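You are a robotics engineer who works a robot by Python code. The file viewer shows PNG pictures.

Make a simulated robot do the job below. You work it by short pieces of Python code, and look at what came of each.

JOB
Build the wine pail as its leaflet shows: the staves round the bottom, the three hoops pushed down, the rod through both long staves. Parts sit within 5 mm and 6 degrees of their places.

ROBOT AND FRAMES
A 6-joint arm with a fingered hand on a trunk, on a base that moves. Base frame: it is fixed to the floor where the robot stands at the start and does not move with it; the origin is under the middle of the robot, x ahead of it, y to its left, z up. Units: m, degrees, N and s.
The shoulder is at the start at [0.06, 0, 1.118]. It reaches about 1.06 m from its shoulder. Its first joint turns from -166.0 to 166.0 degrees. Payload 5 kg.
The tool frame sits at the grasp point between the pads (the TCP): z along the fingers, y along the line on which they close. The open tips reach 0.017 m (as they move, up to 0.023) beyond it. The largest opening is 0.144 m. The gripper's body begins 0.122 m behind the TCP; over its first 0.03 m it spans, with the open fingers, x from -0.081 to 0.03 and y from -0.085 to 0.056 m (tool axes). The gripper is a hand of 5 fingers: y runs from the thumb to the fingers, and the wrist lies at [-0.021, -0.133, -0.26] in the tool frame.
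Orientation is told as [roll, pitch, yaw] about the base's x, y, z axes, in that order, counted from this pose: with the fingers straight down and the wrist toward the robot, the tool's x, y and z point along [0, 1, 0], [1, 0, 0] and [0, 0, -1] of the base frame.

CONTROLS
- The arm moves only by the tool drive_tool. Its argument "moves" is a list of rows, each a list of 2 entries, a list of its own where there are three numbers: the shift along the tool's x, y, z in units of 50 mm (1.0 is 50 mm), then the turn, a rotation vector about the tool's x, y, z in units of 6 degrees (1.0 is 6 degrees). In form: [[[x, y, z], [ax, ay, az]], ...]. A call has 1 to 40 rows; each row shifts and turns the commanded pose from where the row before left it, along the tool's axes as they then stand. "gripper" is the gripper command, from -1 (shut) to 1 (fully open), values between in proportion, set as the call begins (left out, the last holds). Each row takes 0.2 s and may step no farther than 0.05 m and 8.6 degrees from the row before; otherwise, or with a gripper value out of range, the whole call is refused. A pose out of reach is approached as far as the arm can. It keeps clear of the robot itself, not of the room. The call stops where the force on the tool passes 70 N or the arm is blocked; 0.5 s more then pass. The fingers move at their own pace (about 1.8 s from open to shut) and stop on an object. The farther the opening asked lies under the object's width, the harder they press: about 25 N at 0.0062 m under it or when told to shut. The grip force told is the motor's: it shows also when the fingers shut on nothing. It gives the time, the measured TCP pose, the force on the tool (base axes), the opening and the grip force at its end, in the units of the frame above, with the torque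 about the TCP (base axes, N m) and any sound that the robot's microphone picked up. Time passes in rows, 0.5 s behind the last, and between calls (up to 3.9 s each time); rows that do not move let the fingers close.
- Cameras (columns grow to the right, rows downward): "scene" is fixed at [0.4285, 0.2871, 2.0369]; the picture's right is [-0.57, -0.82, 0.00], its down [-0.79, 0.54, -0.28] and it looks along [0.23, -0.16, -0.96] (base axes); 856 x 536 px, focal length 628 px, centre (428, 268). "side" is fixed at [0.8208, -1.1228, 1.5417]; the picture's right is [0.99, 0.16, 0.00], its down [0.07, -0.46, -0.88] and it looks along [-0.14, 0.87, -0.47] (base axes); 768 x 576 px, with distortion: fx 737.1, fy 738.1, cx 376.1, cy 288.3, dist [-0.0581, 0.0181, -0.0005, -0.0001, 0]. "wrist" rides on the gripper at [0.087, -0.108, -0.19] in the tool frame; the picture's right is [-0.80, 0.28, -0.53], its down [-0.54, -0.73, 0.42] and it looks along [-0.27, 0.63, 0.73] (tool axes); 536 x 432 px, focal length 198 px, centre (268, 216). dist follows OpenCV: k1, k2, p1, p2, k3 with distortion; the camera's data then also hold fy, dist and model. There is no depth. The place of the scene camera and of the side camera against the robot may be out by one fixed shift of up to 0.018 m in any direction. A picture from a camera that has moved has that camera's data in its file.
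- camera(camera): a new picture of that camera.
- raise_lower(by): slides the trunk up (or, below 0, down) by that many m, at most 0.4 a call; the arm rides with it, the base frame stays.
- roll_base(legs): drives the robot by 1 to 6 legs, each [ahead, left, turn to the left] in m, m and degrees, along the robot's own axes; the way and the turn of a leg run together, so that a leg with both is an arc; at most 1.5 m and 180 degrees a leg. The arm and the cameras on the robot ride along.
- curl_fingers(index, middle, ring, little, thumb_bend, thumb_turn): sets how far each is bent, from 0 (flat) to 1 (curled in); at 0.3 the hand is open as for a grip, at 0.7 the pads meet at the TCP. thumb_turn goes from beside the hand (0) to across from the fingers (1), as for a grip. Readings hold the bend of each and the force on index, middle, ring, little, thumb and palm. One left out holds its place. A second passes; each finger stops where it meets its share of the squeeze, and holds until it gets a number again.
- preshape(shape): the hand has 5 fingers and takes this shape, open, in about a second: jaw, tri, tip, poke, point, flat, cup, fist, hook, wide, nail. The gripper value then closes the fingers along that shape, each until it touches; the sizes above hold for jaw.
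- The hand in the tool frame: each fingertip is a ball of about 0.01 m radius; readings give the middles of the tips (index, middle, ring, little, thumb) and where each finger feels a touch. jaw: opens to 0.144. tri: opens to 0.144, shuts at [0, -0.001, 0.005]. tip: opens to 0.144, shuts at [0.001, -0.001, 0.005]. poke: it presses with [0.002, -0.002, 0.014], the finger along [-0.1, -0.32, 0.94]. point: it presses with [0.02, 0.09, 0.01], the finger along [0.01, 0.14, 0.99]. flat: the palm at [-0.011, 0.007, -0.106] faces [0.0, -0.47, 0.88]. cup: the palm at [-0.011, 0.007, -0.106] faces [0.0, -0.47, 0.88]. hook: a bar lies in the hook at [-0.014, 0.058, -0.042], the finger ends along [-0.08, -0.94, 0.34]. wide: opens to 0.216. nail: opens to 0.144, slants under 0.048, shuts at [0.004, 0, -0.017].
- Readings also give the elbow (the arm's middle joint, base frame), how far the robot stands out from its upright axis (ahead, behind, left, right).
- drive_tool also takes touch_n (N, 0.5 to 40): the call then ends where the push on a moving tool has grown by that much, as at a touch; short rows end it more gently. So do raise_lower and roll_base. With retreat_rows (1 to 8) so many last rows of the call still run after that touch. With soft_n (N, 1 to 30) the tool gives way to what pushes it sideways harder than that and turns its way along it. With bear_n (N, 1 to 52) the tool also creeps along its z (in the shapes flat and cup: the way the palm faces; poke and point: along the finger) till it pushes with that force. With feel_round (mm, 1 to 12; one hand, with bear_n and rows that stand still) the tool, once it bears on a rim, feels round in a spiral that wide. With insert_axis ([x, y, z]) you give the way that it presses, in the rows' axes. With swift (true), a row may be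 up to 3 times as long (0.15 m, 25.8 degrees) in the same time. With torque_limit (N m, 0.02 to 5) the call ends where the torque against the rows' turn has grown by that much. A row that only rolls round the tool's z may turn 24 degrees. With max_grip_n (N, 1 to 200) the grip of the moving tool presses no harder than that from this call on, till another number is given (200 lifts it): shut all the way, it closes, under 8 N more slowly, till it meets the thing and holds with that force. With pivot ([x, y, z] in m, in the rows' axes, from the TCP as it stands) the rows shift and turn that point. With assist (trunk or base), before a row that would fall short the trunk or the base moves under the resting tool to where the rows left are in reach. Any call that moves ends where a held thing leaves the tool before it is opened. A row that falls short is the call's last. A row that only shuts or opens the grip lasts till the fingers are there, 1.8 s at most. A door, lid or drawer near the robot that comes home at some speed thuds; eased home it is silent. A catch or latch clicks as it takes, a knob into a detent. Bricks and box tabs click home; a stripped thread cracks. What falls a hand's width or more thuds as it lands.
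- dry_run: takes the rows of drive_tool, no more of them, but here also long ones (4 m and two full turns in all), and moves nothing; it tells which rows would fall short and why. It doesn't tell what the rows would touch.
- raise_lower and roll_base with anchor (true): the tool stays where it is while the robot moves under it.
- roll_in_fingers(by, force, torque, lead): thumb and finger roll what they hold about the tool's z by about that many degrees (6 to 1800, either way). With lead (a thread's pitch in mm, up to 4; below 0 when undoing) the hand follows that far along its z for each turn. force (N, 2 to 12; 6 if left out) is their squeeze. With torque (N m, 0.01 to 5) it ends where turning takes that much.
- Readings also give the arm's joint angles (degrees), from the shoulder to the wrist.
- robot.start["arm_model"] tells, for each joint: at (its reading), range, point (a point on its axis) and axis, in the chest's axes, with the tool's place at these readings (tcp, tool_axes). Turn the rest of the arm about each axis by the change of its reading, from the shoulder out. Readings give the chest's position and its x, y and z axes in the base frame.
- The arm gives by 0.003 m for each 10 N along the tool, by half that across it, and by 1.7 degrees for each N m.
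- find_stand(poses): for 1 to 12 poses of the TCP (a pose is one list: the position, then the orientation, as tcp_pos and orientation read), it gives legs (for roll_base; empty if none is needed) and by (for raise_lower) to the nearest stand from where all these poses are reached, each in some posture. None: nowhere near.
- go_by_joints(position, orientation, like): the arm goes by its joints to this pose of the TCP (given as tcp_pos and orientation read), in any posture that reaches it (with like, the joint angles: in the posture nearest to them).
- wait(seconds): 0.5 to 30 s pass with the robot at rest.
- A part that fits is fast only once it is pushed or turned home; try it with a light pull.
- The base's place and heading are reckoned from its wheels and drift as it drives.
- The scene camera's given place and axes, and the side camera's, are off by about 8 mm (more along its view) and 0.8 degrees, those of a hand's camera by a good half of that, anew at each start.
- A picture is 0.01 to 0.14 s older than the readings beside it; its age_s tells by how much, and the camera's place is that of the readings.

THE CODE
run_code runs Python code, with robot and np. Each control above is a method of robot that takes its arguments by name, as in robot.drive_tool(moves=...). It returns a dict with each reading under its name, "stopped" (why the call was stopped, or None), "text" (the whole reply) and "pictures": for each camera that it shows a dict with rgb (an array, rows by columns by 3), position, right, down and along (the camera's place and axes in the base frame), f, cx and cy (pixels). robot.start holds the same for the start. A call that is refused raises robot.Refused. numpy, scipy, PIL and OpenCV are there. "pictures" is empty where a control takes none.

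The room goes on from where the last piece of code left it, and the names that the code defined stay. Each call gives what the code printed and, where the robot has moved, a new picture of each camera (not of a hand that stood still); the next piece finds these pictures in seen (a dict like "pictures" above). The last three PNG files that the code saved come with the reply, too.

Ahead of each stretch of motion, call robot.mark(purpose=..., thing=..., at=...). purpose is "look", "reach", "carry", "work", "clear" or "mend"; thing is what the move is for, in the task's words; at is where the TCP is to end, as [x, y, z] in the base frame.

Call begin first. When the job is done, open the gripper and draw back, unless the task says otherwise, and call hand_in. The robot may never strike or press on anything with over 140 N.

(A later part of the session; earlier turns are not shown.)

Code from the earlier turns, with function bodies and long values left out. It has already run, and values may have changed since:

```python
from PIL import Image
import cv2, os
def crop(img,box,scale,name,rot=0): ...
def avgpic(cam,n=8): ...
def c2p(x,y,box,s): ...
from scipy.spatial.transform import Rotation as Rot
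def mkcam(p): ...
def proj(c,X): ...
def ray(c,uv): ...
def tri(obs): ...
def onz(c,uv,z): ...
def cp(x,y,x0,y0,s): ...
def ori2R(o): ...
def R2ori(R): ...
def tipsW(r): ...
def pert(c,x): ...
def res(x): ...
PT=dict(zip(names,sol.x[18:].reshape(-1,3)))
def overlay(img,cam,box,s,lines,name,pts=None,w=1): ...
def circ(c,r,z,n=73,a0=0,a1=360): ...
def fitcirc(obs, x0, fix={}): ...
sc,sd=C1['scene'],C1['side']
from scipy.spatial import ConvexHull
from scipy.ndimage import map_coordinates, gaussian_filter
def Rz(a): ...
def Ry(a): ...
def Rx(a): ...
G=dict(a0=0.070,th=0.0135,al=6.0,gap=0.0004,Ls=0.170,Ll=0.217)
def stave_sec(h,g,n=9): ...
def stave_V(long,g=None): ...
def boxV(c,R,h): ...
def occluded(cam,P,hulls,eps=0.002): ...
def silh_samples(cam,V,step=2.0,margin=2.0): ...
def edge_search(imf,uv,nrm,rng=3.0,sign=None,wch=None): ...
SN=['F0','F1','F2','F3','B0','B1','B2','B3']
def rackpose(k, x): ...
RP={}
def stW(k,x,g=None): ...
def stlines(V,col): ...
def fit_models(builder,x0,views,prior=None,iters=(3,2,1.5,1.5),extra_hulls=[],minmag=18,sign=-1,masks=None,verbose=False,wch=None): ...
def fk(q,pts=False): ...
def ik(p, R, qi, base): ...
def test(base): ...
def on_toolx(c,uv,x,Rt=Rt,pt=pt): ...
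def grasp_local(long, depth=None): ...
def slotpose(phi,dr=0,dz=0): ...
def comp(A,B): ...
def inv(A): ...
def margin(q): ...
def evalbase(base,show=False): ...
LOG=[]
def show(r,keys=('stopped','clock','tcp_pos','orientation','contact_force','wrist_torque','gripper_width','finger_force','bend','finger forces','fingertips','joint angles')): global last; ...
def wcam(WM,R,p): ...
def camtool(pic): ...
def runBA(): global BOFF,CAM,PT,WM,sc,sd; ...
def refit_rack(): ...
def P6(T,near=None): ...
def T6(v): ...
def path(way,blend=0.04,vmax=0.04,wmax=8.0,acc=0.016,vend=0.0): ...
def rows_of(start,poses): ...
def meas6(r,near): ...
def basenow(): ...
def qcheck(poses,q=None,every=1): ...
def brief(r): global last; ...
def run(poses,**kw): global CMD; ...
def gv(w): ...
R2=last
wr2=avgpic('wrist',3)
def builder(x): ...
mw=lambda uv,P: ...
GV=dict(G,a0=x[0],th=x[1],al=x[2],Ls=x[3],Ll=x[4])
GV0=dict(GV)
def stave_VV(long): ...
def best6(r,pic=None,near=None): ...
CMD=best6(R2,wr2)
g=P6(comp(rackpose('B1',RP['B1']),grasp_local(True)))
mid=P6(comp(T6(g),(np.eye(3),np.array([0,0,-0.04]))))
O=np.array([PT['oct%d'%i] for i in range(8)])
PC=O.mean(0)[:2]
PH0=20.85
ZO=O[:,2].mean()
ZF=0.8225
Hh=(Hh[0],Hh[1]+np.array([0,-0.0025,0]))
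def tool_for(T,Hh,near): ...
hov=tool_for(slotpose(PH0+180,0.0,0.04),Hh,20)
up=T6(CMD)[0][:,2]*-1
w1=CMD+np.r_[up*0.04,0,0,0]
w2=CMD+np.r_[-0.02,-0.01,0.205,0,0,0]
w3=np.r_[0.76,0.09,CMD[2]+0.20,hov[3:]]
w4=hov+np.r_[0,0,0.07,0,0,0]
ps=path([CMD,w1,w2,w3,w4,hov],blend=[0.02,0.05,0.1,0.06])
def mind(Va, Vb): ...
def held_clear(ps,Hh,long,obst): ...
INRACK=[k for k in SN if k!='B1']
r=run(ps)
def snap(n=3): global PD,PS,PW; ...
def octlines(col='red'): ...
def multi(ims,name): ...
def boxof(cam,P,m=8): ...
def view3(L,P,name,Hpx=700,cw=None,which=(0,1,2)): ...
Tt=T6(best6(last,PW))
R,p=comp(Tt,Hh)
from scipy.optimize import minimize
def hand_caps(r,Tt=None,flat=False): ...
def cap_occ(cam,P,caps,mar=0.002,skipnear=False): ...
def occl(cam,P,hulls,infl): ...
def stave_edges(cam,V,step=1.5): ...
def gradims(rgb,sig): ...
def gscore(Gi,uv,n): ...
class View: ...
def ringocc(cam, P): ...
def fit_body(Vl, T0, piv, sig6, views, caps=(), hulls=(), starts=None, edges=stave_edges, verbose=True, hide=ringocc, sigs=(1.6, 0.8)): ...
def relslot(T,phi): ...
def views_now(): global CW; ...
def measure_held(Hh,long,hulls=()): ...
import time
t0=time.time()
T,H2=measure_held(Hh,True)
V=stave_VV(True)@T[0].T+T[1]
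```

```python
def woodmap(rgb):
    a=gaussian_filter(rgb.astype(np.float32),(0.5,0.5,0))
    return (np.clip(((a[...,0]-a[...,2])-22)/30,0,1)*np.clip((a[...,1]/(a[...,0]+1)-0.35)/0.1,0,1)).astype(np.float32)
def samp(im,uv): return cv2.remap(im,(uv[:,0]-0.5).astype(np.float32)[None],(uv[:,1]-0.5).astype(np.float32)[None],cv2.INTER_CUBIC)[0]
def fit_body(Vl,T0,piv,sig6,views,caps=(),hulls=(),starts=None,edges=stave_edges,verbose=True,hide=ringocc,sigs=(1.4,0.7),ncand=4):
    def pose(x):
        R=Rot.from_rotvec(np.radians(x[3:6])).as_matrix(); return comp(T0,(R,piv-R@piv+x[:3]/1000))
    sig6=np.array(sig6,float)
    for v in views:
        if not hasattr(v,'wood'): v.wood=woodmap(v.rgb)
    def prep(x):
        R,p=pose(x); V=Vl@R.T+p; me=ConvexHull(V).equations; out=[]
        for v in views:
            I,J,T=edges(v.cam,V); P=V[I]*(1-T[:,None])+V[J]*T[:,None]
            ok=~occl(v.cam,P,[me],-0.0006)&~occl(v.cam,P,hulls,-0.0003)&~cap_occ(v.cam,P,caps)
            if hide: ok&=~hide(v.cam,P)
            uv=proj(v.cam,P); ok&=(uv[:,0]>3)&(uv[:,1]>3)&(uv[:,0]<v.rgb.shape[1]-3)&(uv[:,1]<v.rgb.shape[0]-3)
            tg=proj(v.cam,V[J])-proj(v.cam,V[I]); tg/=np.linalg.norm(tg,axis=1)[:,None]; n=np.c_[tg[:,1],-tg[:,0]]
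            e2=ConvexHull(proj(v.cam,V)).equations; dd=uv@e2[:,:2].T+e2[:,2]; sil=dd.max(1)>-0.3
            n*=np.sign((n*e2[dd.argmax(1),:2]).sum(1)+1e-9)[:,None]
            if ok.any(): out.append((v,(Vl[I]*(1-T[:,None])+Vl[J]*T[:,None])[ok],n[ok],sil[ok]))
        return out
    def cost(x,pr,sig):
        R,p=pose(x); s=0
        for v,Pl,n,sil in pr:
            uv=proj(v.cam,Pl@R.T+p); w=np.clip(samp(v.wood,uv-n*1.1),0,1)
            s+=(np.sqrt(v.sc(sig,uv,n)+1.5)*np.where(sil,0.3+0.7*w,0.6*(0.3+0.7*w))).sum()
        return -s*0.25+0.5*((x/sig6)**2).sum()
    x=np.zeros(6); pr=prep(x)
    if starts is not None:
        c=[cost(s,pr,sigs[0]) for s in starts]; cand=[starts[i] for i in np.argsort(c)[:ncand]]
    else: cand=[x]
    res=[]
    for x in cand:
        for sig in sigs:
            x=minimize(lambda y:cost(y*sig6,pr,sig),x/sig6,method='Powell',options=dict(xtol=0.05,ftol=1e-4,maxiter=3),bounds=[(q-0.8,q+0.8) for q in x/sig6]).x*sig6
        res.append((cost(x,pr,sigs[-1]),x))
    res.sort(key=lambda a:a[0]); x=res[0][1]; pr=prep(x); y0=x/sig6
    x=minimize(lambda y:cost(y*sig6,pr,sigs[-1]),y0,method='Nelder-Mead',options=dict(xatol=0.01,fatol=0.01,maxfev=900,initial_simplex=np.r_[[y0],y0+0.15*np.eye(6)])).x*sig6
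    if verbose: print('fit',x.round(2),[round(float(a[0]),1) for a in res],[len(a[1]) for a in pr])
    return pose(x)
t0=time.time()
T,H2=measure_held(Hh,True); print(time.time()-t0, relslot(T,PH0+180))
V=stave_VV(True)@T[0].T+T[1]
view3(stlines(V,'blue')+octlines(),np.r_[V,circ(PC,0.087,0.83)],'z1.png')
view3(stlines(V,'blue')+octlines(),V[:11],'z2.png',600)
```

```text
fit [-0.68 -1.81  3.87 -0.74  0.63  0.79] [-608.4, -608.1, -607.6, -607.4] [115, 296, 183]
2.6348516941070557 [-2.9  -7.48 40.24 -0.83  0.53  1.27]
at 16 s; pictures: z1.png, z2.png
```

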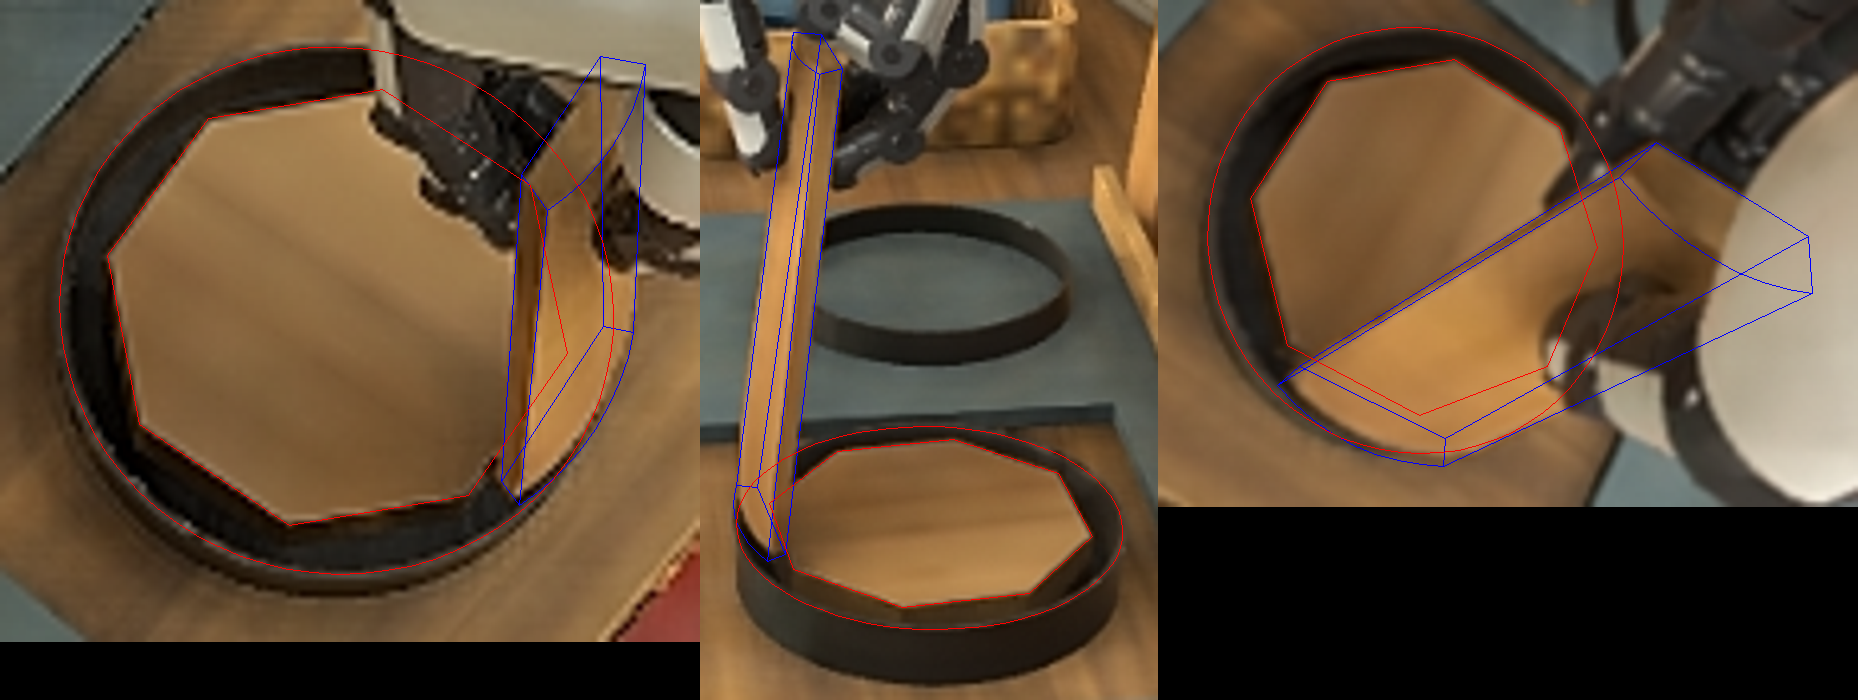

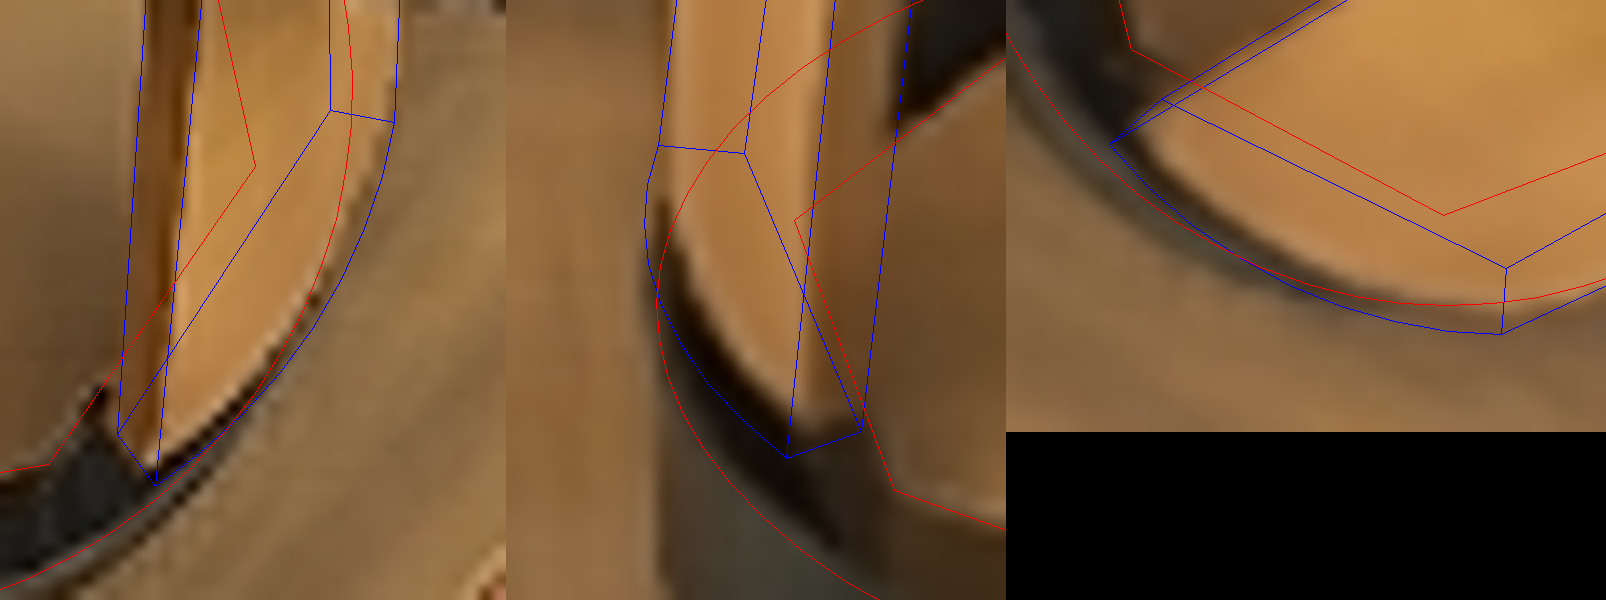

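```python
def fit_gen(build,sigv,views,caps=(),hulls=(),starts=None,edges=stave_edges,verbose=True,hide=ringocc,sigs=(1.4,0.7),ncand=3,x0=None):
    # build(x) -> list of vertex arrays (world)
    sigv=np.array(sigv,float); N=len(sigv)
    for v in views:
        if not hasattr(v,'wood'): v.wood=woodmap(v.rgb)
    def prep(x):
        Vs=build(x); Hs=[ConvexHull(V).equations for V in Vs]; out=[]
        for m,V in enumerate(Vs):
          for v in views:
            I,J,T=edges(v.cam,V); P=V[I]*(1-T[:,None])+V[J]*T[:,None]
            ok=~occl(v.cam,P,[Hs[m]],-0.0006)&~occl(v.cam,P,list(hulls)+Hs[:m]+Hs[m+1:],-0.0006)&~cap_occ(v.cam,P,caps)
            if hide: ok&=~hide(v.cam,P)
            uv=proj(v.cam,P); ok&=(uv[:,0]>3)&(uv[:,1]>3)&(uv[:,0]<v.rgb.shape[1]-3)&(uv[:,1]<v.rgb.shape[0]-3)
            tg=proj(v.cam,V[J])-proj(v.cam,V[I]); tg/=np.linalg.norm(tg,axis=1)[:,None]; n=np.c_[tg[:,1],-tg[:,0]]
            e2=ConvexHull(proj(v.cam,V)).equations; dd=uv@e2[:,:2].T+e2[:,2]; sil=dd.max(1)>-0.3
            n*=np.sign((n*e2[dd.argmax(1),:2]).sum(1)+1e-9)[:,None]
            if ok.any(): out.append((v,m,I[ok],J[ok],T[ok][:,None],n[ok],sil[ok]))
        return out
    def cost(x,pr,sig):
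        Vs=build(x); s=0
        for v,m,I,J,T,n,sil in pr:
            uv=proj(v.cam,Vs[m][I]*(1-T)+Vs[m][J]*T); w=np.clip(samp(v.wood,uv-n*1.1),0,1)
            s+=(np.sqrt(v.sc(sig,uv,n)+1.5)*np.where(sil,1,0.6)*(0.3+0.7*w)).sum()
        return -s*0.25+0.5*((x/sigv)**2).sum()
    def nm(x,pr,sig,st,fe):
        y0=x/sigv; return minimize(lambda y:cost(y*sigv,pr,sig),y0,method='Nelder-Mead',options=dict(xatol=0.01,fatol=0.01,maxfev=fe,adaptive=True,initial_simplex=np.r_[[y0],y0+st*np.eye(N)])).x*sigv
    x=np.zeros(N) if x0 is None else np.array(x0,float); pr=prep(x)
    if starts is not None:
        c=[cost(s,pr,sigs[0]) for s in starts]; cand=[starts[i] for i in np.argsort(c)[:ncand]]
    else: cand=[x]
    res=[]
    for x in cand:
        for sig in sigs: x=nm(x,pr,sig,0.3,100*N)
        res.append((cost(x,pr,sigs[-1]),x))
    res.sort(key=lambda a:a[0]); x=res[0][1]; pr=prep(x)
    for _ in range(2): x=nm(x,pr,sigs[-1],0.15,150*N)
    if verbose: print('fit',x.round(2),[round(float(a[0]),1) for a in res],round(float(cost(x,pr,sigs[-1])),1),[len(a[2]) for a in pr])
    return x
def dpose(T0,piv,x):
    R=Rot.from_rotvec(np.radians(x[3:6])).as_matrix(); return comp(T0,(R,piv-R@piv+np.array(x[:3])/1000))
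Tt=T6(best6(last,PW)); piv=inv(Hh)[1]; Tg=T
def bshape(x):
    g=dict(GV0,a0=GV0['a0']+x[6]/1000,th=GV0['th']+x[7]/1000,al=GV0['al']+x[9])
    V=np.r_[stave_sec(x[8]/1000,g),stave_sec(g['Ll'],g)]+np.array([0.0006,0,0]); R,p=dpose(Tg,piv,x); return [V@R.T+p]
vs=views_now()
x=fit_gen(bshape,[2,2,2,2,2,2,2,2,4,0.5],vs,hand_caps(last,Tt),x0=[0,0,0,0,0,0,0,-1,3,0])
V=bshape(x)[0]; print(relslot(dpose(Tg,piv,x),PH0+180))
view3(stlines(V,'blue')+octlines(),V[:11],'z2.png',600)
view3(stlines(V,'blue'),V[11:],'z3.png',600)
```

```text
fit [ 0.3   0.04  0.75  0.29  0.58  0.89  0.35 -1.24 14.05 -0.27] [-692.3] -698.9 [109, 294, 177]
[-4.45 -6.82 41.16 -0.53  1.12  2.15]
at 16 s; pictures: z2.png, z3.png
```

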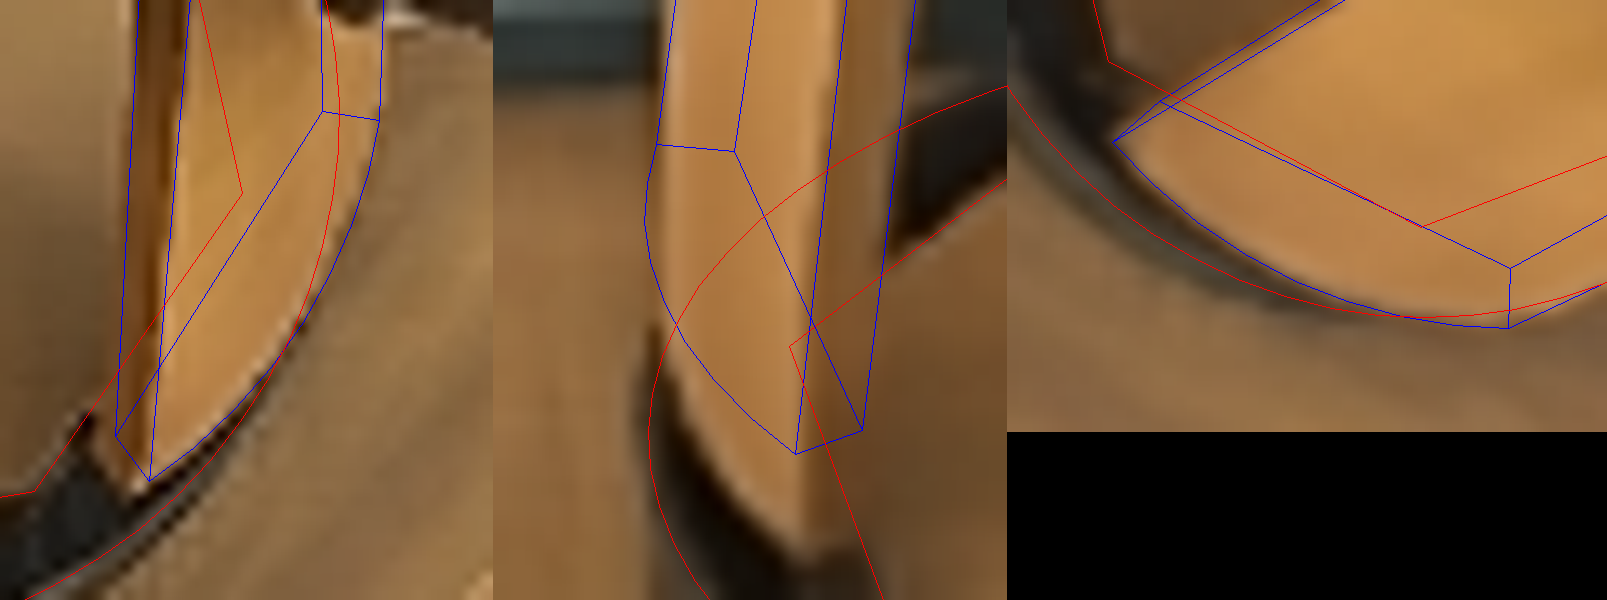

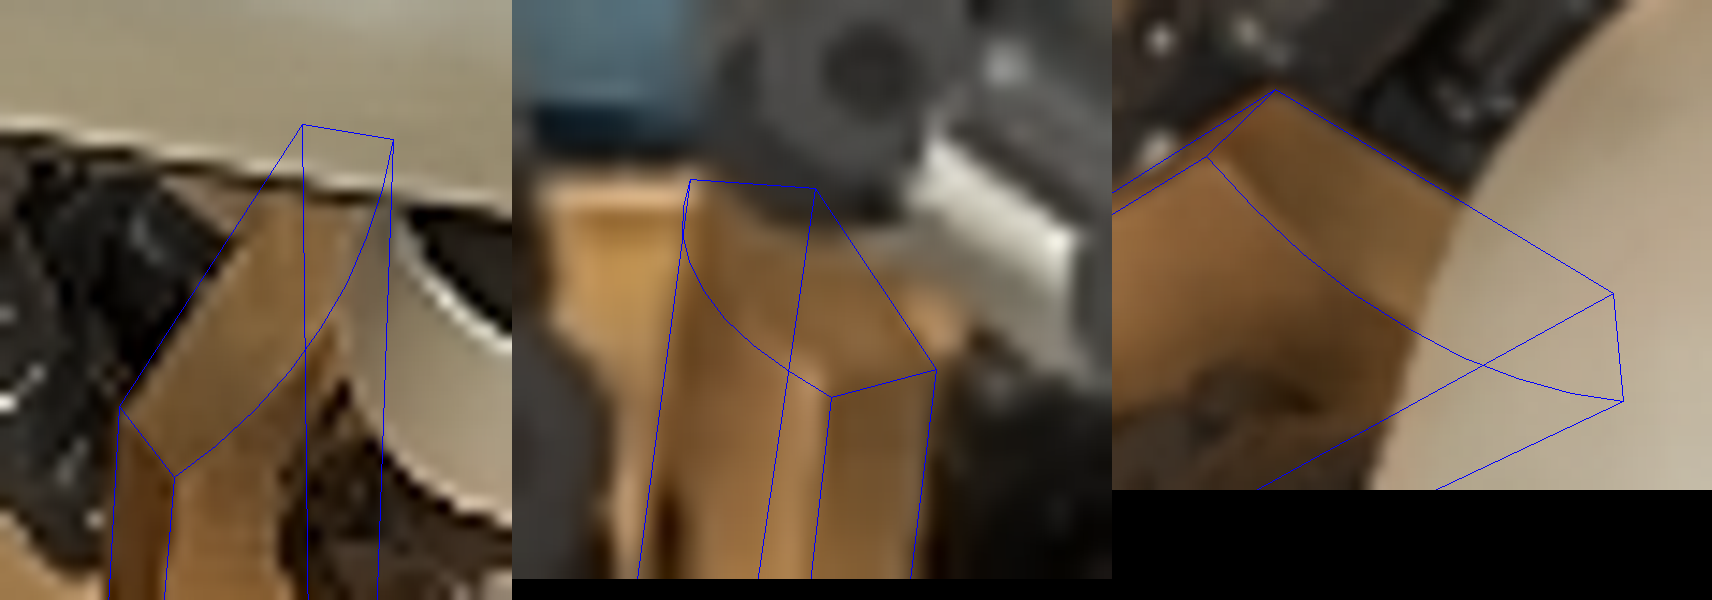

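```python
def rawcrop(pic,box,s,gamma=1.0):
    a=(255*(pic['rgb']/255.)**gamma).astype(np.uint8); im=Image.fromarray(a).crop(box); return im.resize((int(im.width*s),int(im.height*s)),Image.BICUBIC)
multi([rawcrop(PD,(340,280,380,350),14,0.8),rawcrop(PS,(495,230,540,295),14,0.8),rawcrop(PW,(190,245,260,305),12,0.8)],'z1.png')
a=PD['rgb'].astype(float)
for y in range(250,345,5):
    print(y,' '.join('%3d'%v for v in a[y,346:374,0]))
```

```text
250 139 143 144 145 143 143 147 155 158 155 147 142 143 146 146 151 161 172 178 188 196 193 160 154 155 153 149  80
255 143 143 146 147 147 148 150 153 157 160 159 156 170 189 191 195 203 203 204 206 215 190 151 153 153 153 149 143
260  95  94  95  96  97  98 100 100 101 101 105 130 183 200 204 212 216 216 214 220 219 147 148 151 151 146  41  16
265 102 101 101 101 101 101 100  98  98  99 108 155 200 211 218 222 221 219 222 230 165 144 146 148 150  68  16  14
270 103 104 102 101 100  97  94  93  94  97 121 192 202 206 214 215 211 213 220 204 140 141 145 143 116  74  65  66
275  98  97  96  96  96  93  92  91  93 100 190 203 211 216 214 209 207 212 214 149 138 141 140 134 107  93  90  90
280 100  99  96  94  91  90  87  88  94 185 203 208 209 210 207 204 208 216 177 138 139 142 139 109  90  87  85  82
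285 100  99  98  98  97  94  95  99 161 200 207 210 209 206 202 202 208 198 150 134 139 140 120  76  64  61  60  58
290  98  97  96  94  94  95  98 121 180 201 206 208 207 203 202 204 208 172 132 134 135 129 101  78  61  50  52  52
295 105 106 104 103 103 105 119 166 195 200 201 202 202 201 204 208 198 142 133 133 128 117  95  87  86  86  86  85
300 104 103 102 103 106 109 141 189 197 198 199 199 198 199 201 202 161 134 133 129 119 104  93  91  90  91  91  90
305  99  98  99 101 105 123 177 187 190 191 193 194 196 198 201 190 132 132 129 118 101  92  88  87  88  88  88  89
310  71  69  66  65  71 167 187 187 188 186 190 192 194 196 201 139 135 132 129  98  48  43  40  40  39  39  38  40
315  82  84  89  88  87 187 183 180 178 181 186 189 191 196 158 129 130 129 126 103  89  69  54  43  39  32  31  29
320 136 136 135 131 126 179 178 175 175 179 182 186 191 187 130 125 127 128  67  28  28  25  25  32  74 125 138 140
325 147 143 141 139 137 177 175 170 172 177 181 184 191 150 124 125 123 109 105 123 124 123 125 128 129 129 129 128
330 145 142 137 129  76 158 171 165 166 169 175 179 179 139 122 122 121 117 110 110 111 113 114 115 114 115 115 116
335 147 143 138  92  57  31  61 141 167 165 168 171 169 123 104 103 100 101 100 100 103 104 104 107 108 110 111 112
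340 143 142 135 126  85  57  28  19  19  27  83 142 151 111  94  92  89  91  96  98 102 106 110 113 114 116 119 122
at 16 s; pictures: none, as the robot has not moved
```

View /workdir/runs/start0/z1.png

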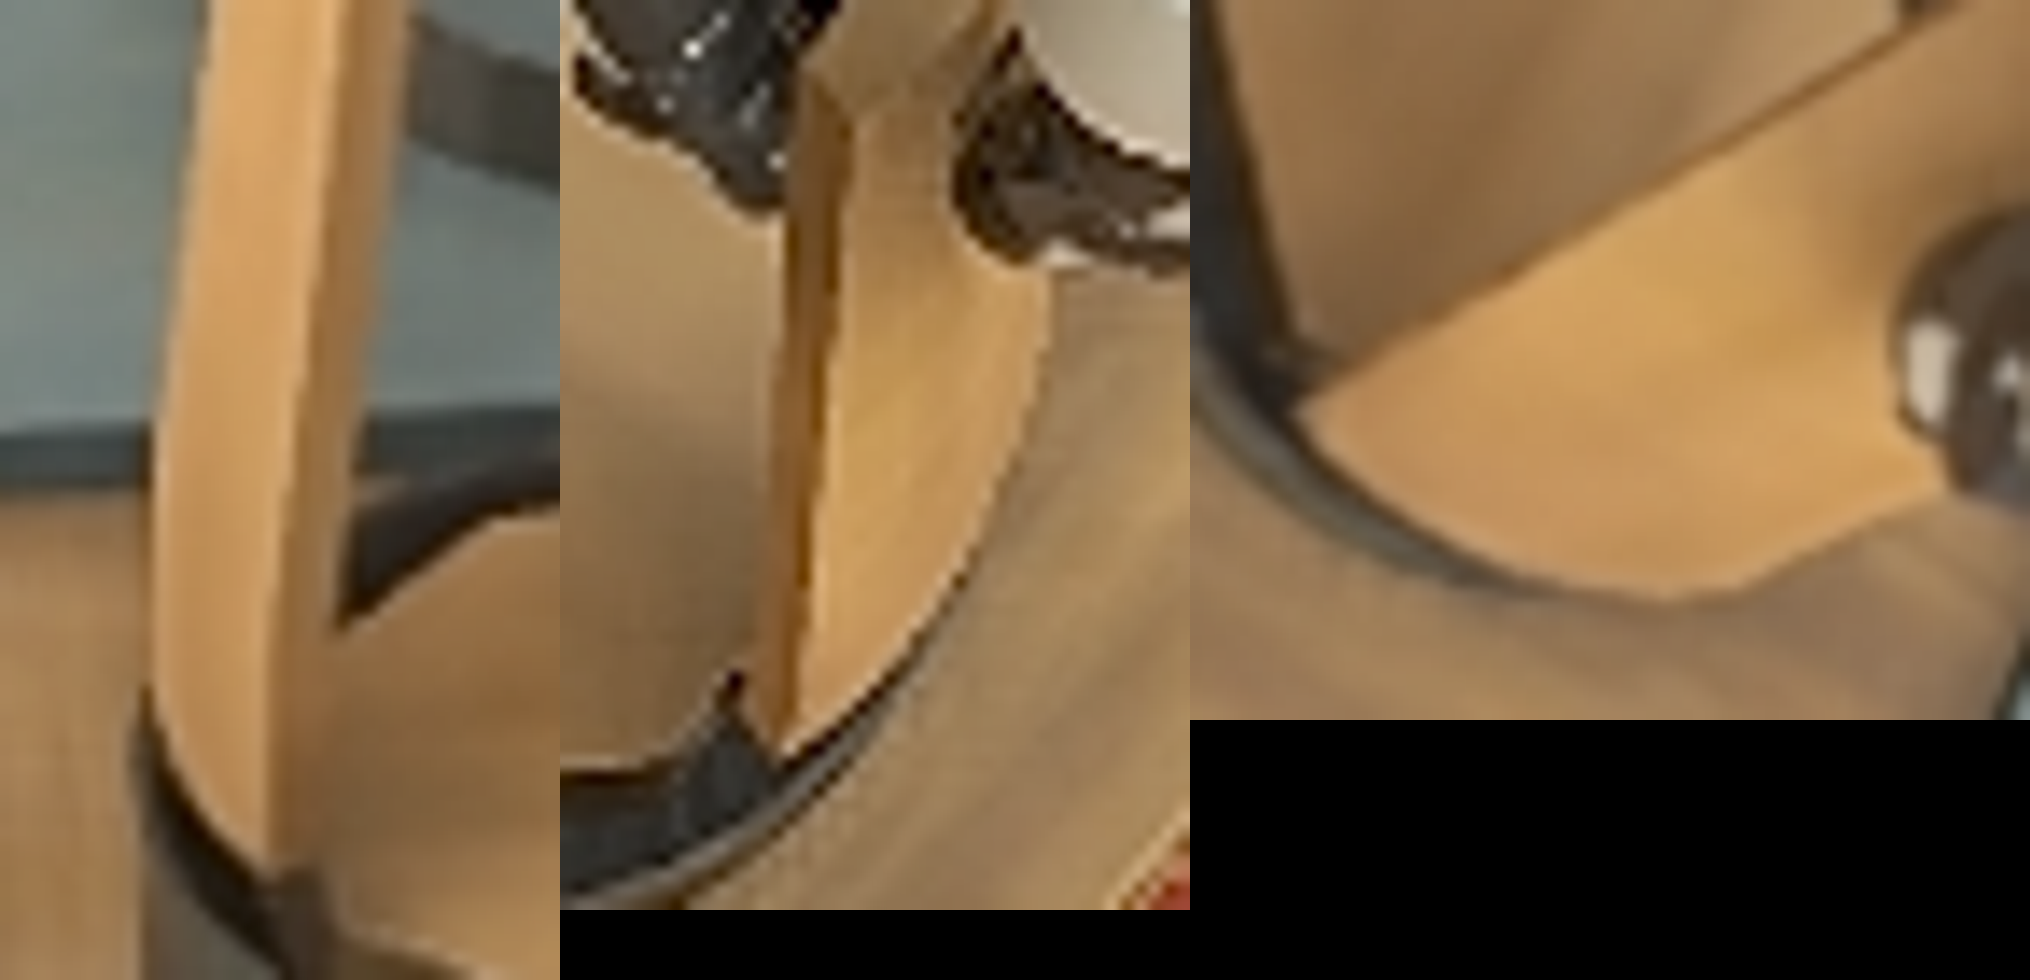

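```python
# new stave model: straight foot up to the knee hk, then leaning
M=dict(a0=0.0685,th=0.0145,al=6.6,gap=0.0004,hk=0.028,Ls=0.169,Ll=0.2165)
def sec2(h,g):
    P=stave_sec(max(0,h-g['hk']),g); P[:,2]=h; return P
def pieces(long,g=None):
    g=g or M; L=g['Ll'] if long else g['Ls']
    return [np.r_[sec2(0,g),sec2(g['hk'],g)],np.r_[sec2(g['hk'],g),sec2(L,g)]]
def piecesW(T,long,g=None): return [V@T[0].T+T[1] for V in pieces(long,g)]
def stave_edges(cam,V,step=1.5):
    n=len(V)//2; foot=np.linalg.norm(V[0]-V[n])<0.07
    bot={(i,(i+1)%n) for i in range(n)}; top={(n+i,n+(i+1)%n) for i in range(n)}
    E=(bot if foot else top)|{(i,i+n) for i in(0,1,2,n-1)}
    uv=proj(cam,V); h=ConvexHull(uv).vertices
    for i,j in zip(h,np.roll(h,-1)):
        if abs(i-j)==n and (j,i) not in E: E.add((i,j))
    I=[];J=[];T=[]
    for i,j in E:
        L=np.linalg.norm(uv[j]-uv[i])
        if L<1.2: continue
        m=max(1,int(L/step))
        for t in (np.arange(m)+0.5)/m: I.append(i);J.append(j);T.append(t)
    return np.array(I),np.array(J),np.array(T)
def stl2(Vs,col):
    a,b=Vs; n=11
    return [(np.r_[a[:n],a[:1]],col),(np.r_[b[n:],b[n:n+1]],col)]+[(np.array([a[i],b[i],b[i+n]]),col) for i in(0,1,2,n-1)]
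Tg=comp(T,(np.eye(3),np.array([0.003,0,0.002]))); piv=np.array([0.01,0,0.18])
def gsh(x): return dict(M,a0=M['a0']+x[6]/1000,th=M['th']+x[7]/1000,Ll=M['Ll']+x[8]/1000,al=M['al']+x[9],hk=M['hk']+x[10]/1000)
def bshape(x): return piecesW(dpose(Tg,piv,x),True,gsh(x))
x=fit_gen(bshape,[2,2,2,2,2,2,2,2,3,0.5,5],vs,hand_caps(last,Tt),edges=stave_edges)
Vs=bshape(x); Tf=dpose(Tg,piv,x); print(relslot(Tf,PH0+180),gsh(x))
view3(stl2(Vs,'blue')+octlines(),Vs[0],'z2.png',600)
view3(stl2(Vs,'blue'),Vs[1][11:],'z3.png',450)
```

```text
fit [ 0.34  0.22  0.15  0.06  0.24  0.59  1.02 -0.26 -1.1   0.12 -0.14] [-697.0] -712.6 [24, 38, 30, 84, 259, 144]
[-0.29 -7.11 42.4  -0.77  0.77  1.86] {'a0': np.float64(0.06952294800419623), 'th': np.float64(0.01424484881796151), 'al': np.float64(6.720660280149945), 'gap': 0.0004, 'hk': np.float64(0.02786167355858314), 'Ls': 0.169, 'Ll': np.float64(0.2154031184146403)}
at 16 s; pictures: z2.png, z3.png
```

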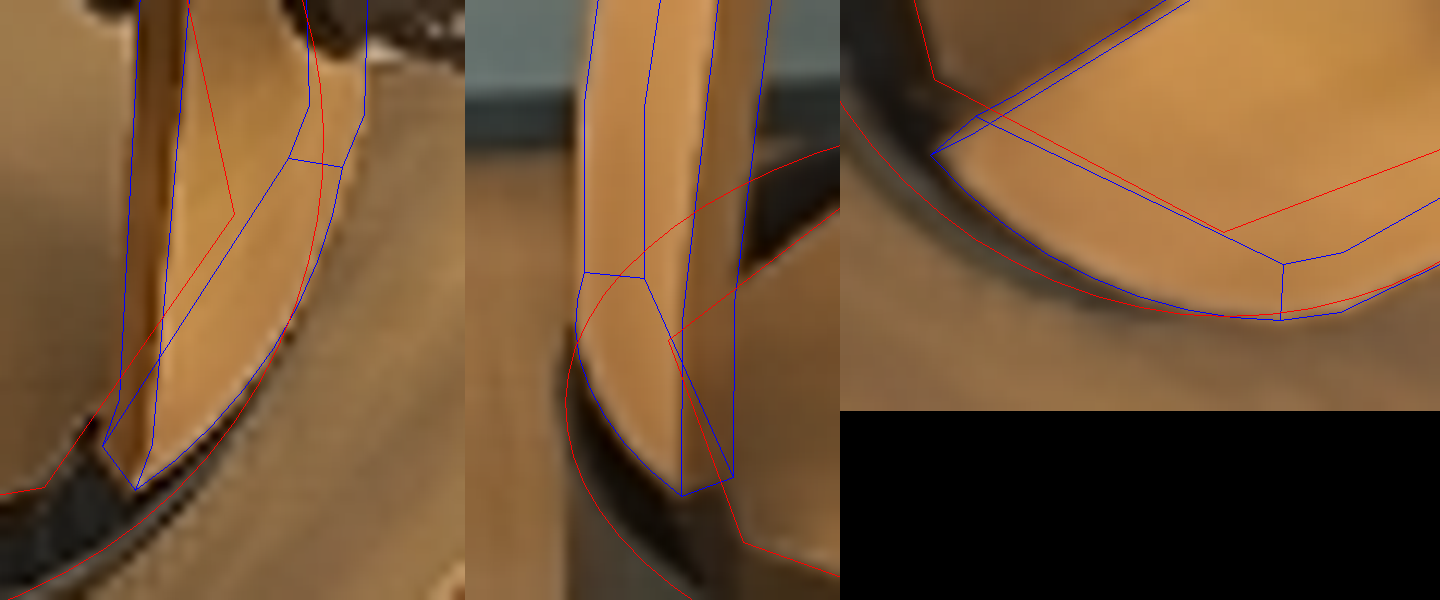

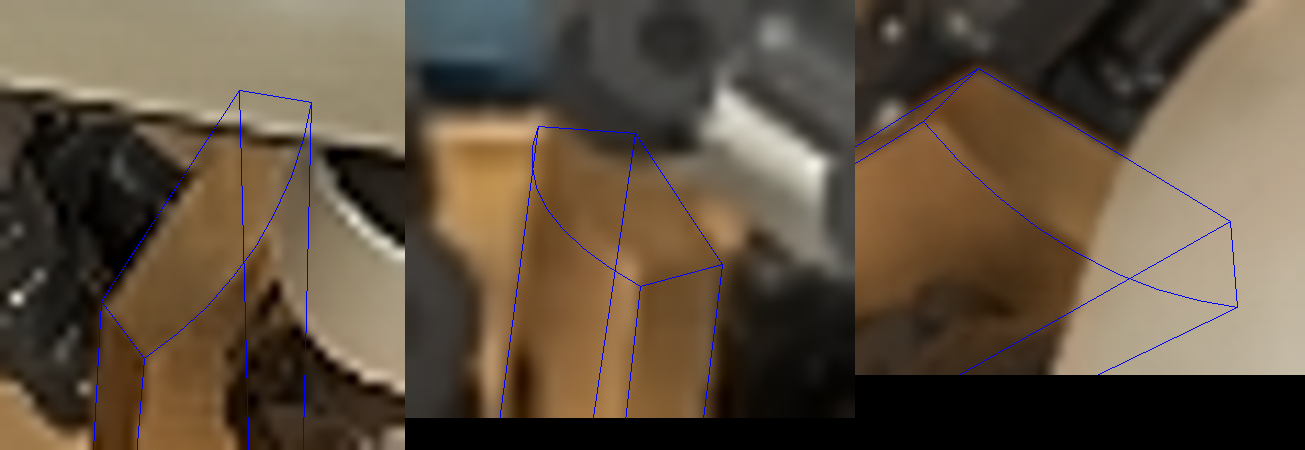

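```python
M.update(a0=0.0693,th=0.0142,al=6.7,hk=0.028,Ll=0.2155,Ls=0.168)
ASLOT=0.069
def slotpose(phi,dr=0,dz=0):
    R=Rz(phi+180); return R,np.r_[PC,ZF+dz]-R@np.array([ASLOT+dr,0,0])
def measure_held(Hh,long,hulls=(),wide=True):
    Tt=T6(best6(last,PW)); T0=comp(Tt,Hh); piv=inv(Hh)[1]
    st=[np.array([0,0,0,a,b,0.]) for a in np.arange(-5,5.1,0.7) for b in np.arange(-3,3.1,0.5)] if wide else [np.array([0,0,0,a,b,0.]) for a in(-0.6,0,0.6) for b in(-0.5,0,0.5)]
    x=fit_gen(lambda x:piecesW(dpose(T0,piv,x),long),[1.5,1.5,1.5,3,2,2] if wide else [1,1,1,1,1,1],views_now(),hand_caps(last,Tt),hulls,st,edges=stave_edges)
    T=dpose(T0,piv,x); return T,comp(inv(Tt),T)
Hh=comp(inv(Tt),Tf); CMD=best6(last,PW); phi=PH0+180
tg=tool_for(slotpose(phi,0,0.031),Hh,20); print(tg-CMD)
r=run(path([CMD,tg],vmax=0.008,acc=0.006)); print(r['fingertips'])
snap(); T,H2=measure_held(Hh,True,wide=False); print(relslot(T,phi))
Vs=piecesW(T,True); view3(stl2(Vs,'blue')+octlines(),Vs[0],'z2.png',500)
```

```text
[-0.0014  0.004  -0.0112  0.7873 -0.7521 -1.7805]
t 17.1 stop None | tcp [0.6463, -0.0178, 1.0312] [0.8, 5.6, 19.6] | F [-0.6, 0.0, -0.7] T [0.04, 0.0, -0.01] | w 0.0077 grip 25.1 [11.8, 11.8, 0.0, 0.0, 23.4, 0.0] | q [8.4, -13.0, 0.0, 132.6, 15.8, 40.7, -56.3]
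   touch : [[0.0122, 0.005, 0.0055], [-0.0115, 0.0054, 0.0053], None, None, [-0.0015, -0.0101, 0.0043]]
   joints allow a turn about the tool's z of : [10.0, -100.0]
  meas-cmd [ 0.   0.7  1.4  0.1 -0.1  0.1]
[[0.0121, 0.012, 0.0068], [-0.0121, 0.0131, 0.0046], [-0.0361, -0.0068, -0.0924], [-0.0531, -0.0075, -0.1003], [-0.0009, -0.0175, 0.0037]]
fit [ 0.51 -0.23 -0.06 -0.19  0.01 -0.  ] [-580.9, -580.8, -580.7] -660.3 [25, 38, 30, 84, 211, 142]
[ 1.02 -0.63 32.02 -0.11 -0.18 -0.02]
at 17 s; pictures: scene, wrist, side, z2.png
```

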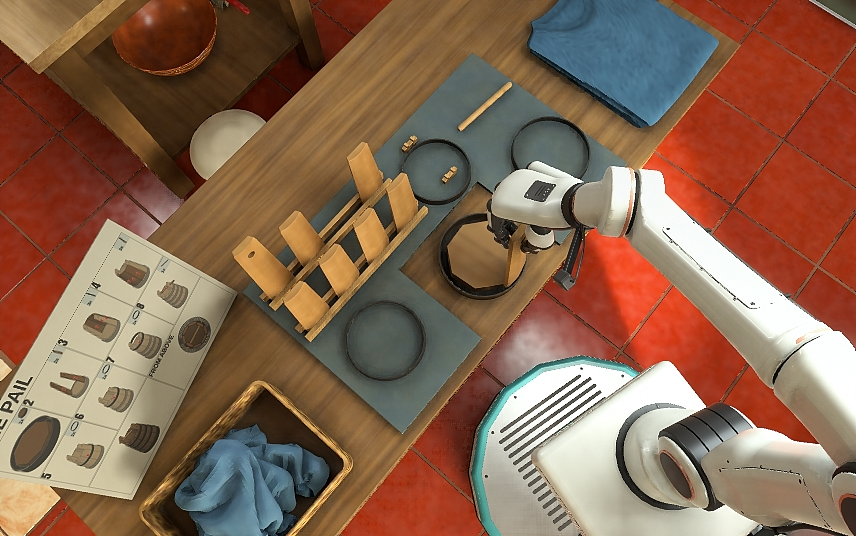

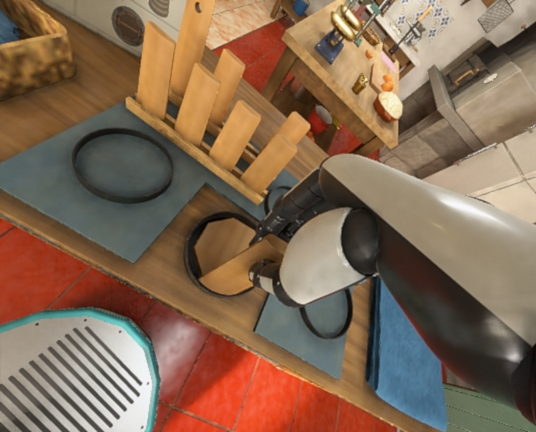

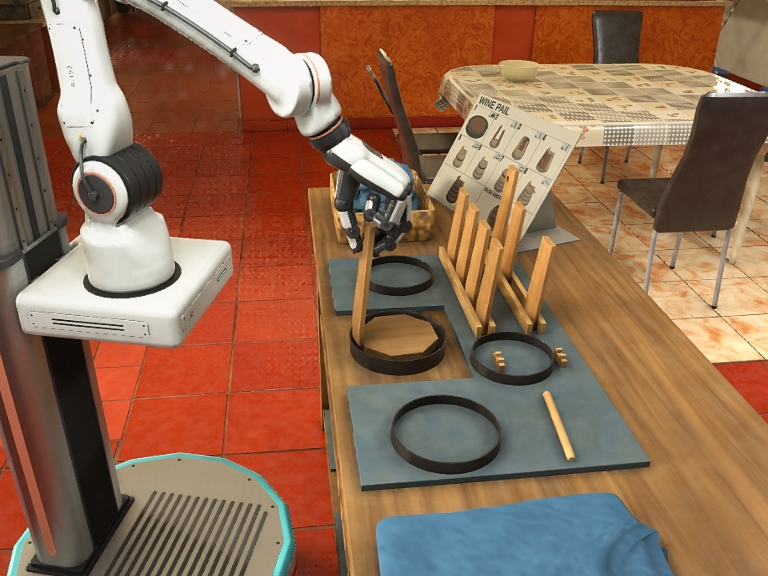

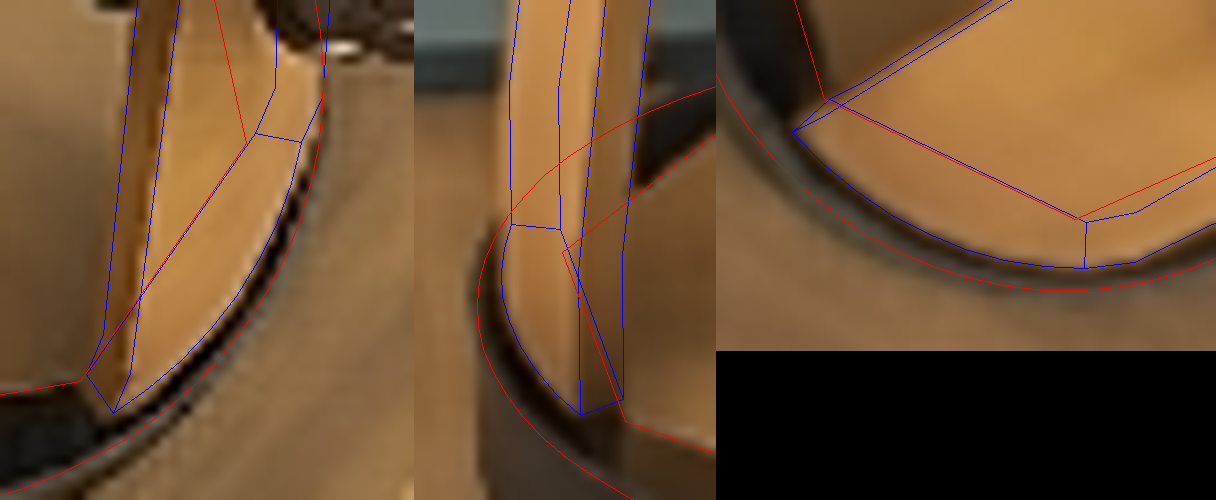

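```python
Hh=H2; CMD=best6(last,PW)
a=tool_for(slotpose(phi,0,0.029),Hh,20); b=tool_for(slotpose(phi,0,-0.005),Hh,20)
ps=np.array([a+(b-a)*t for t in np.linspace(0,1,10)])
r=run(ps,touch_n=4); print(r['fingertips'])
snap(); T,H2=measure_held(Hh,True,wide=False); print(relslot(T,phi))
Vs=piecesW(T,True); view3(stl2(Vs,'blue')+octlines(),np.r_[Vs[0],Vs[1]],'z2.png',600)
```

```text
t 18.5 stop stopped in row 4: the force on the tool changed by as much as was asked; the commanded pose now lies on the row's line, as far along as the tool got | tcp [0.6447, -0.0191, 1.0225] [1.3, 5.7, 19.5] | F [-0.3, -0.7, -0.9] T [-0.02, 0.02, -0.02] | w 0.0077 grip 25.4 [11.8, 11.9, 0.0, 0.2, 23.5, 0.1] | q [8.5, -12.2, 0.0, 133.0, 17.0, 39.9, -57.2]
   touch : [[0.0126, 0.005, 0.006], [-0.0124, 0.0052, 0.0047], None, None, [-0.0005, -0.0102, 0.0038]]
   joints allow a turn about the tool's z of : [10.0, -100.0]
   stopped in row 4 : the force on the tool changed by as much as was asked; the commanded pose now lies on the row's line, as far along as the tool got
[[0.0121, 0.012, 0.0068], [-0.0121, 0.0131, 0.0046], [-0.0361, -0.0068, -0.0924], [-0.0531, -0.0075, -0.1003], [-0.0009, -0.0175, 0.0037]]
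fit [ 0.97  1.16  1.27 -0.14 -0.02  0.02] [-476.8, -476.7, -476.6] -553.5 [8, 23, 7, 87, 205, 146]
[ 0.38  1.53 24.97  0.26 -0.06 -0.1 ]
at 18 s; pictures: scene, wrist, side, z2.png
```

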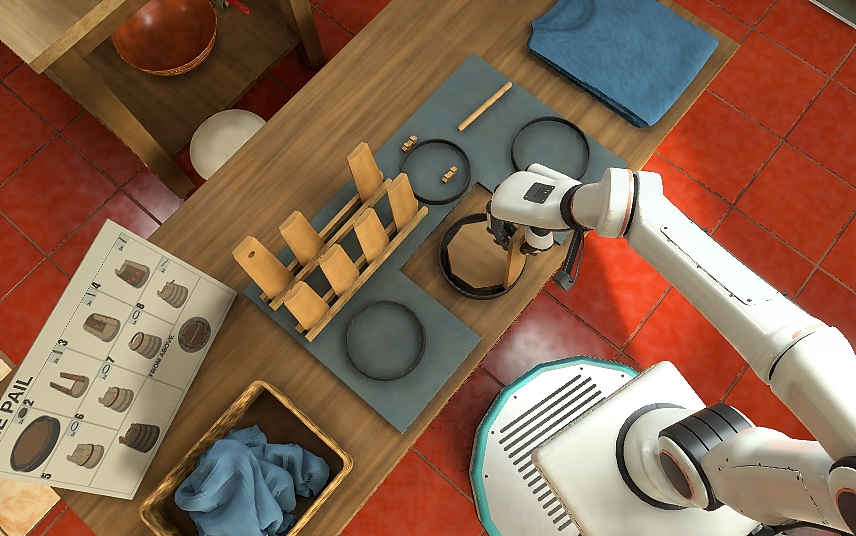

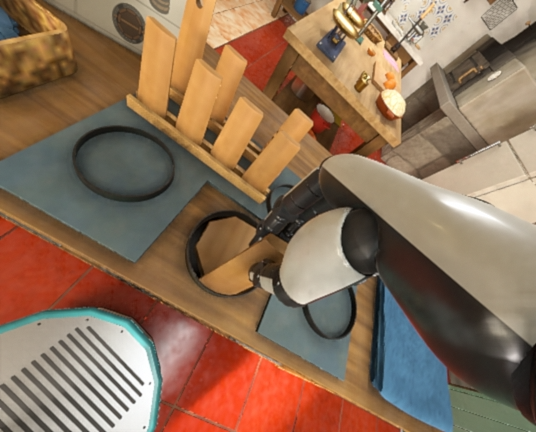

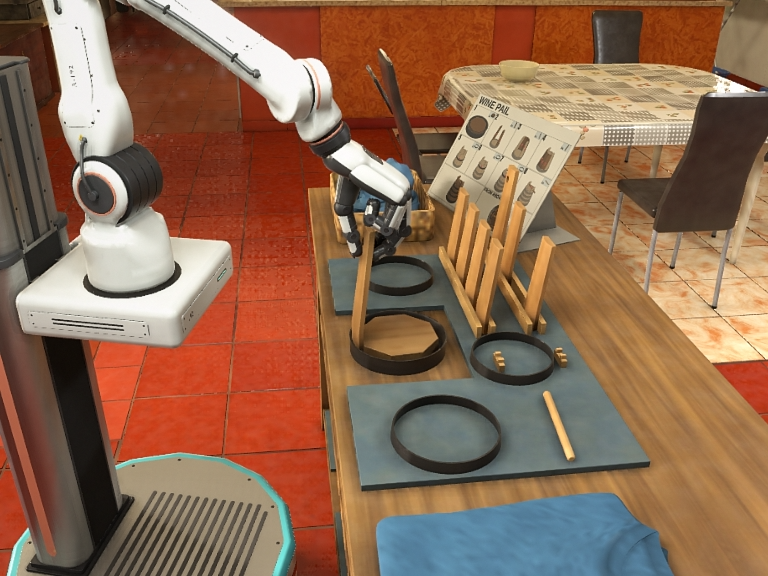

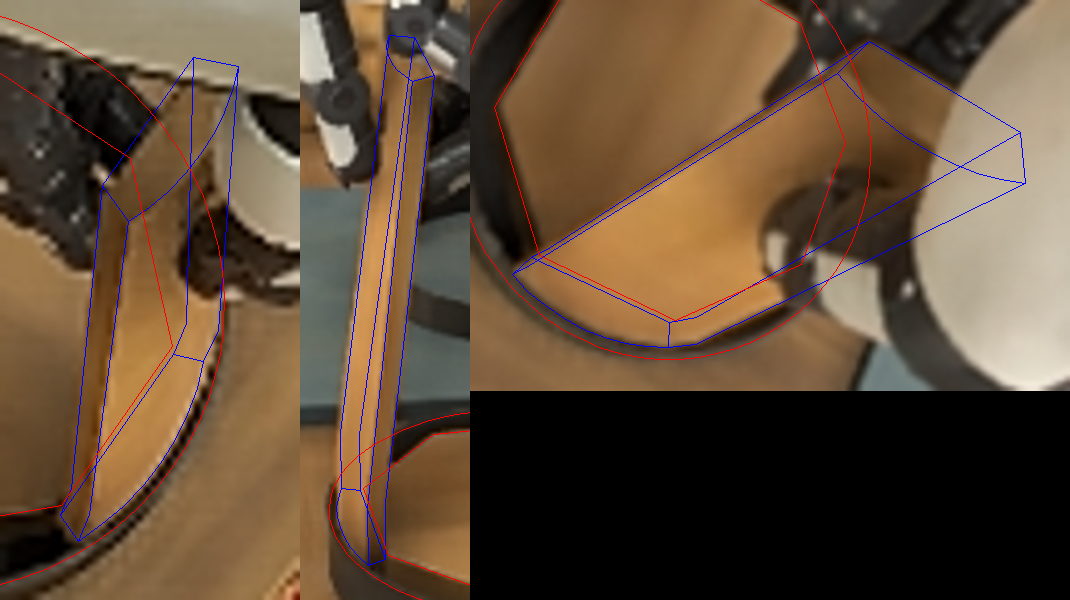

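```python
multi([rawcrop(PS,(495,250,535,300),14,0.7),rawcrop(PD,(343,315,378,360),14,0.7),rawcrop(PW,(190,255,255,305),12,0.7)],'z1.png')
print(P6(camtool(PW)),last['tcp_pos'],last['orientation'])
p,R=fk(np.array(last['joint angles'])); Rc=np.array(last['chest axes']).T; print(P6((Rc@R,Rc@p+last['chest position'])))
print(LOG[-1]['text'])
```

```text
[ 0.6461 -0.0193  1.0229  1.2509  5.6956 19.4775] [0.6447, -0.0191, 1.0225] [1.3, 5.7, 19.5]
[ 0.6462 -0.0169  1.0239  1.0816  5.6343 19.5152]
clock: 18.5
tcp_pos: [0.6447, -0.0191, 1.0225]
orientation: [1.3, 5.7, 19.5]
contact_force: [-0.3, -0.7, -0.9]
wrist_torque: [-0.02, 0.02, -0.02]
gripper_width: 0.0077
finger_force: 25.4
shape: tri
bend: [0.68, 0.69, 1.0, 1.0, 0.66, 1.0]
finger forces: [11.8, 11.9, 0.0, 0.2, 23.5, 0.1]
fingertips: [[0.0121, 0.012, 0.0068], [-0.0121, 0.0131, 0.0046], [-0.0361, -0.0068, -0.0924], [-0.0531, -0.0075, -0.1003], [-0.0009, -0.0175, 0.0037]]
touch: [[0.0126, 0.005, 0.006], [-0.0124, 0.0052, 0.0047], -, -, [-0.0005, -0.0102, 0.0038]]
joint angles: [8.5, -12.2, 0.0, 133.0, 17.0, 39.9, -57.2]
elbow: [0.1852, -0.0258, 1.4703]
joints allow a turn about the tool's z of: [10.0, -100.0]
trunk travel left (down, up): [-0.527, 0.063]
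robot x, y, heading: [0.1591, -0.0263, -0.2]
stands out: [0.565, 0.319, 0.319, 0.319]
chest position: [0.1624, -0.0289, 1.1175]
chest axes: [[1.0, -0.0001, -0.0004], [0.0001, 1.0, -0.0003], [0.0004, 0.0003, 1.0]]
stopped in row 4: the force on the tool changed by as much as was asked; the commanded pose now lies on the row's line, as far along as the tool got
at 18 s; pictures: z1.png
```

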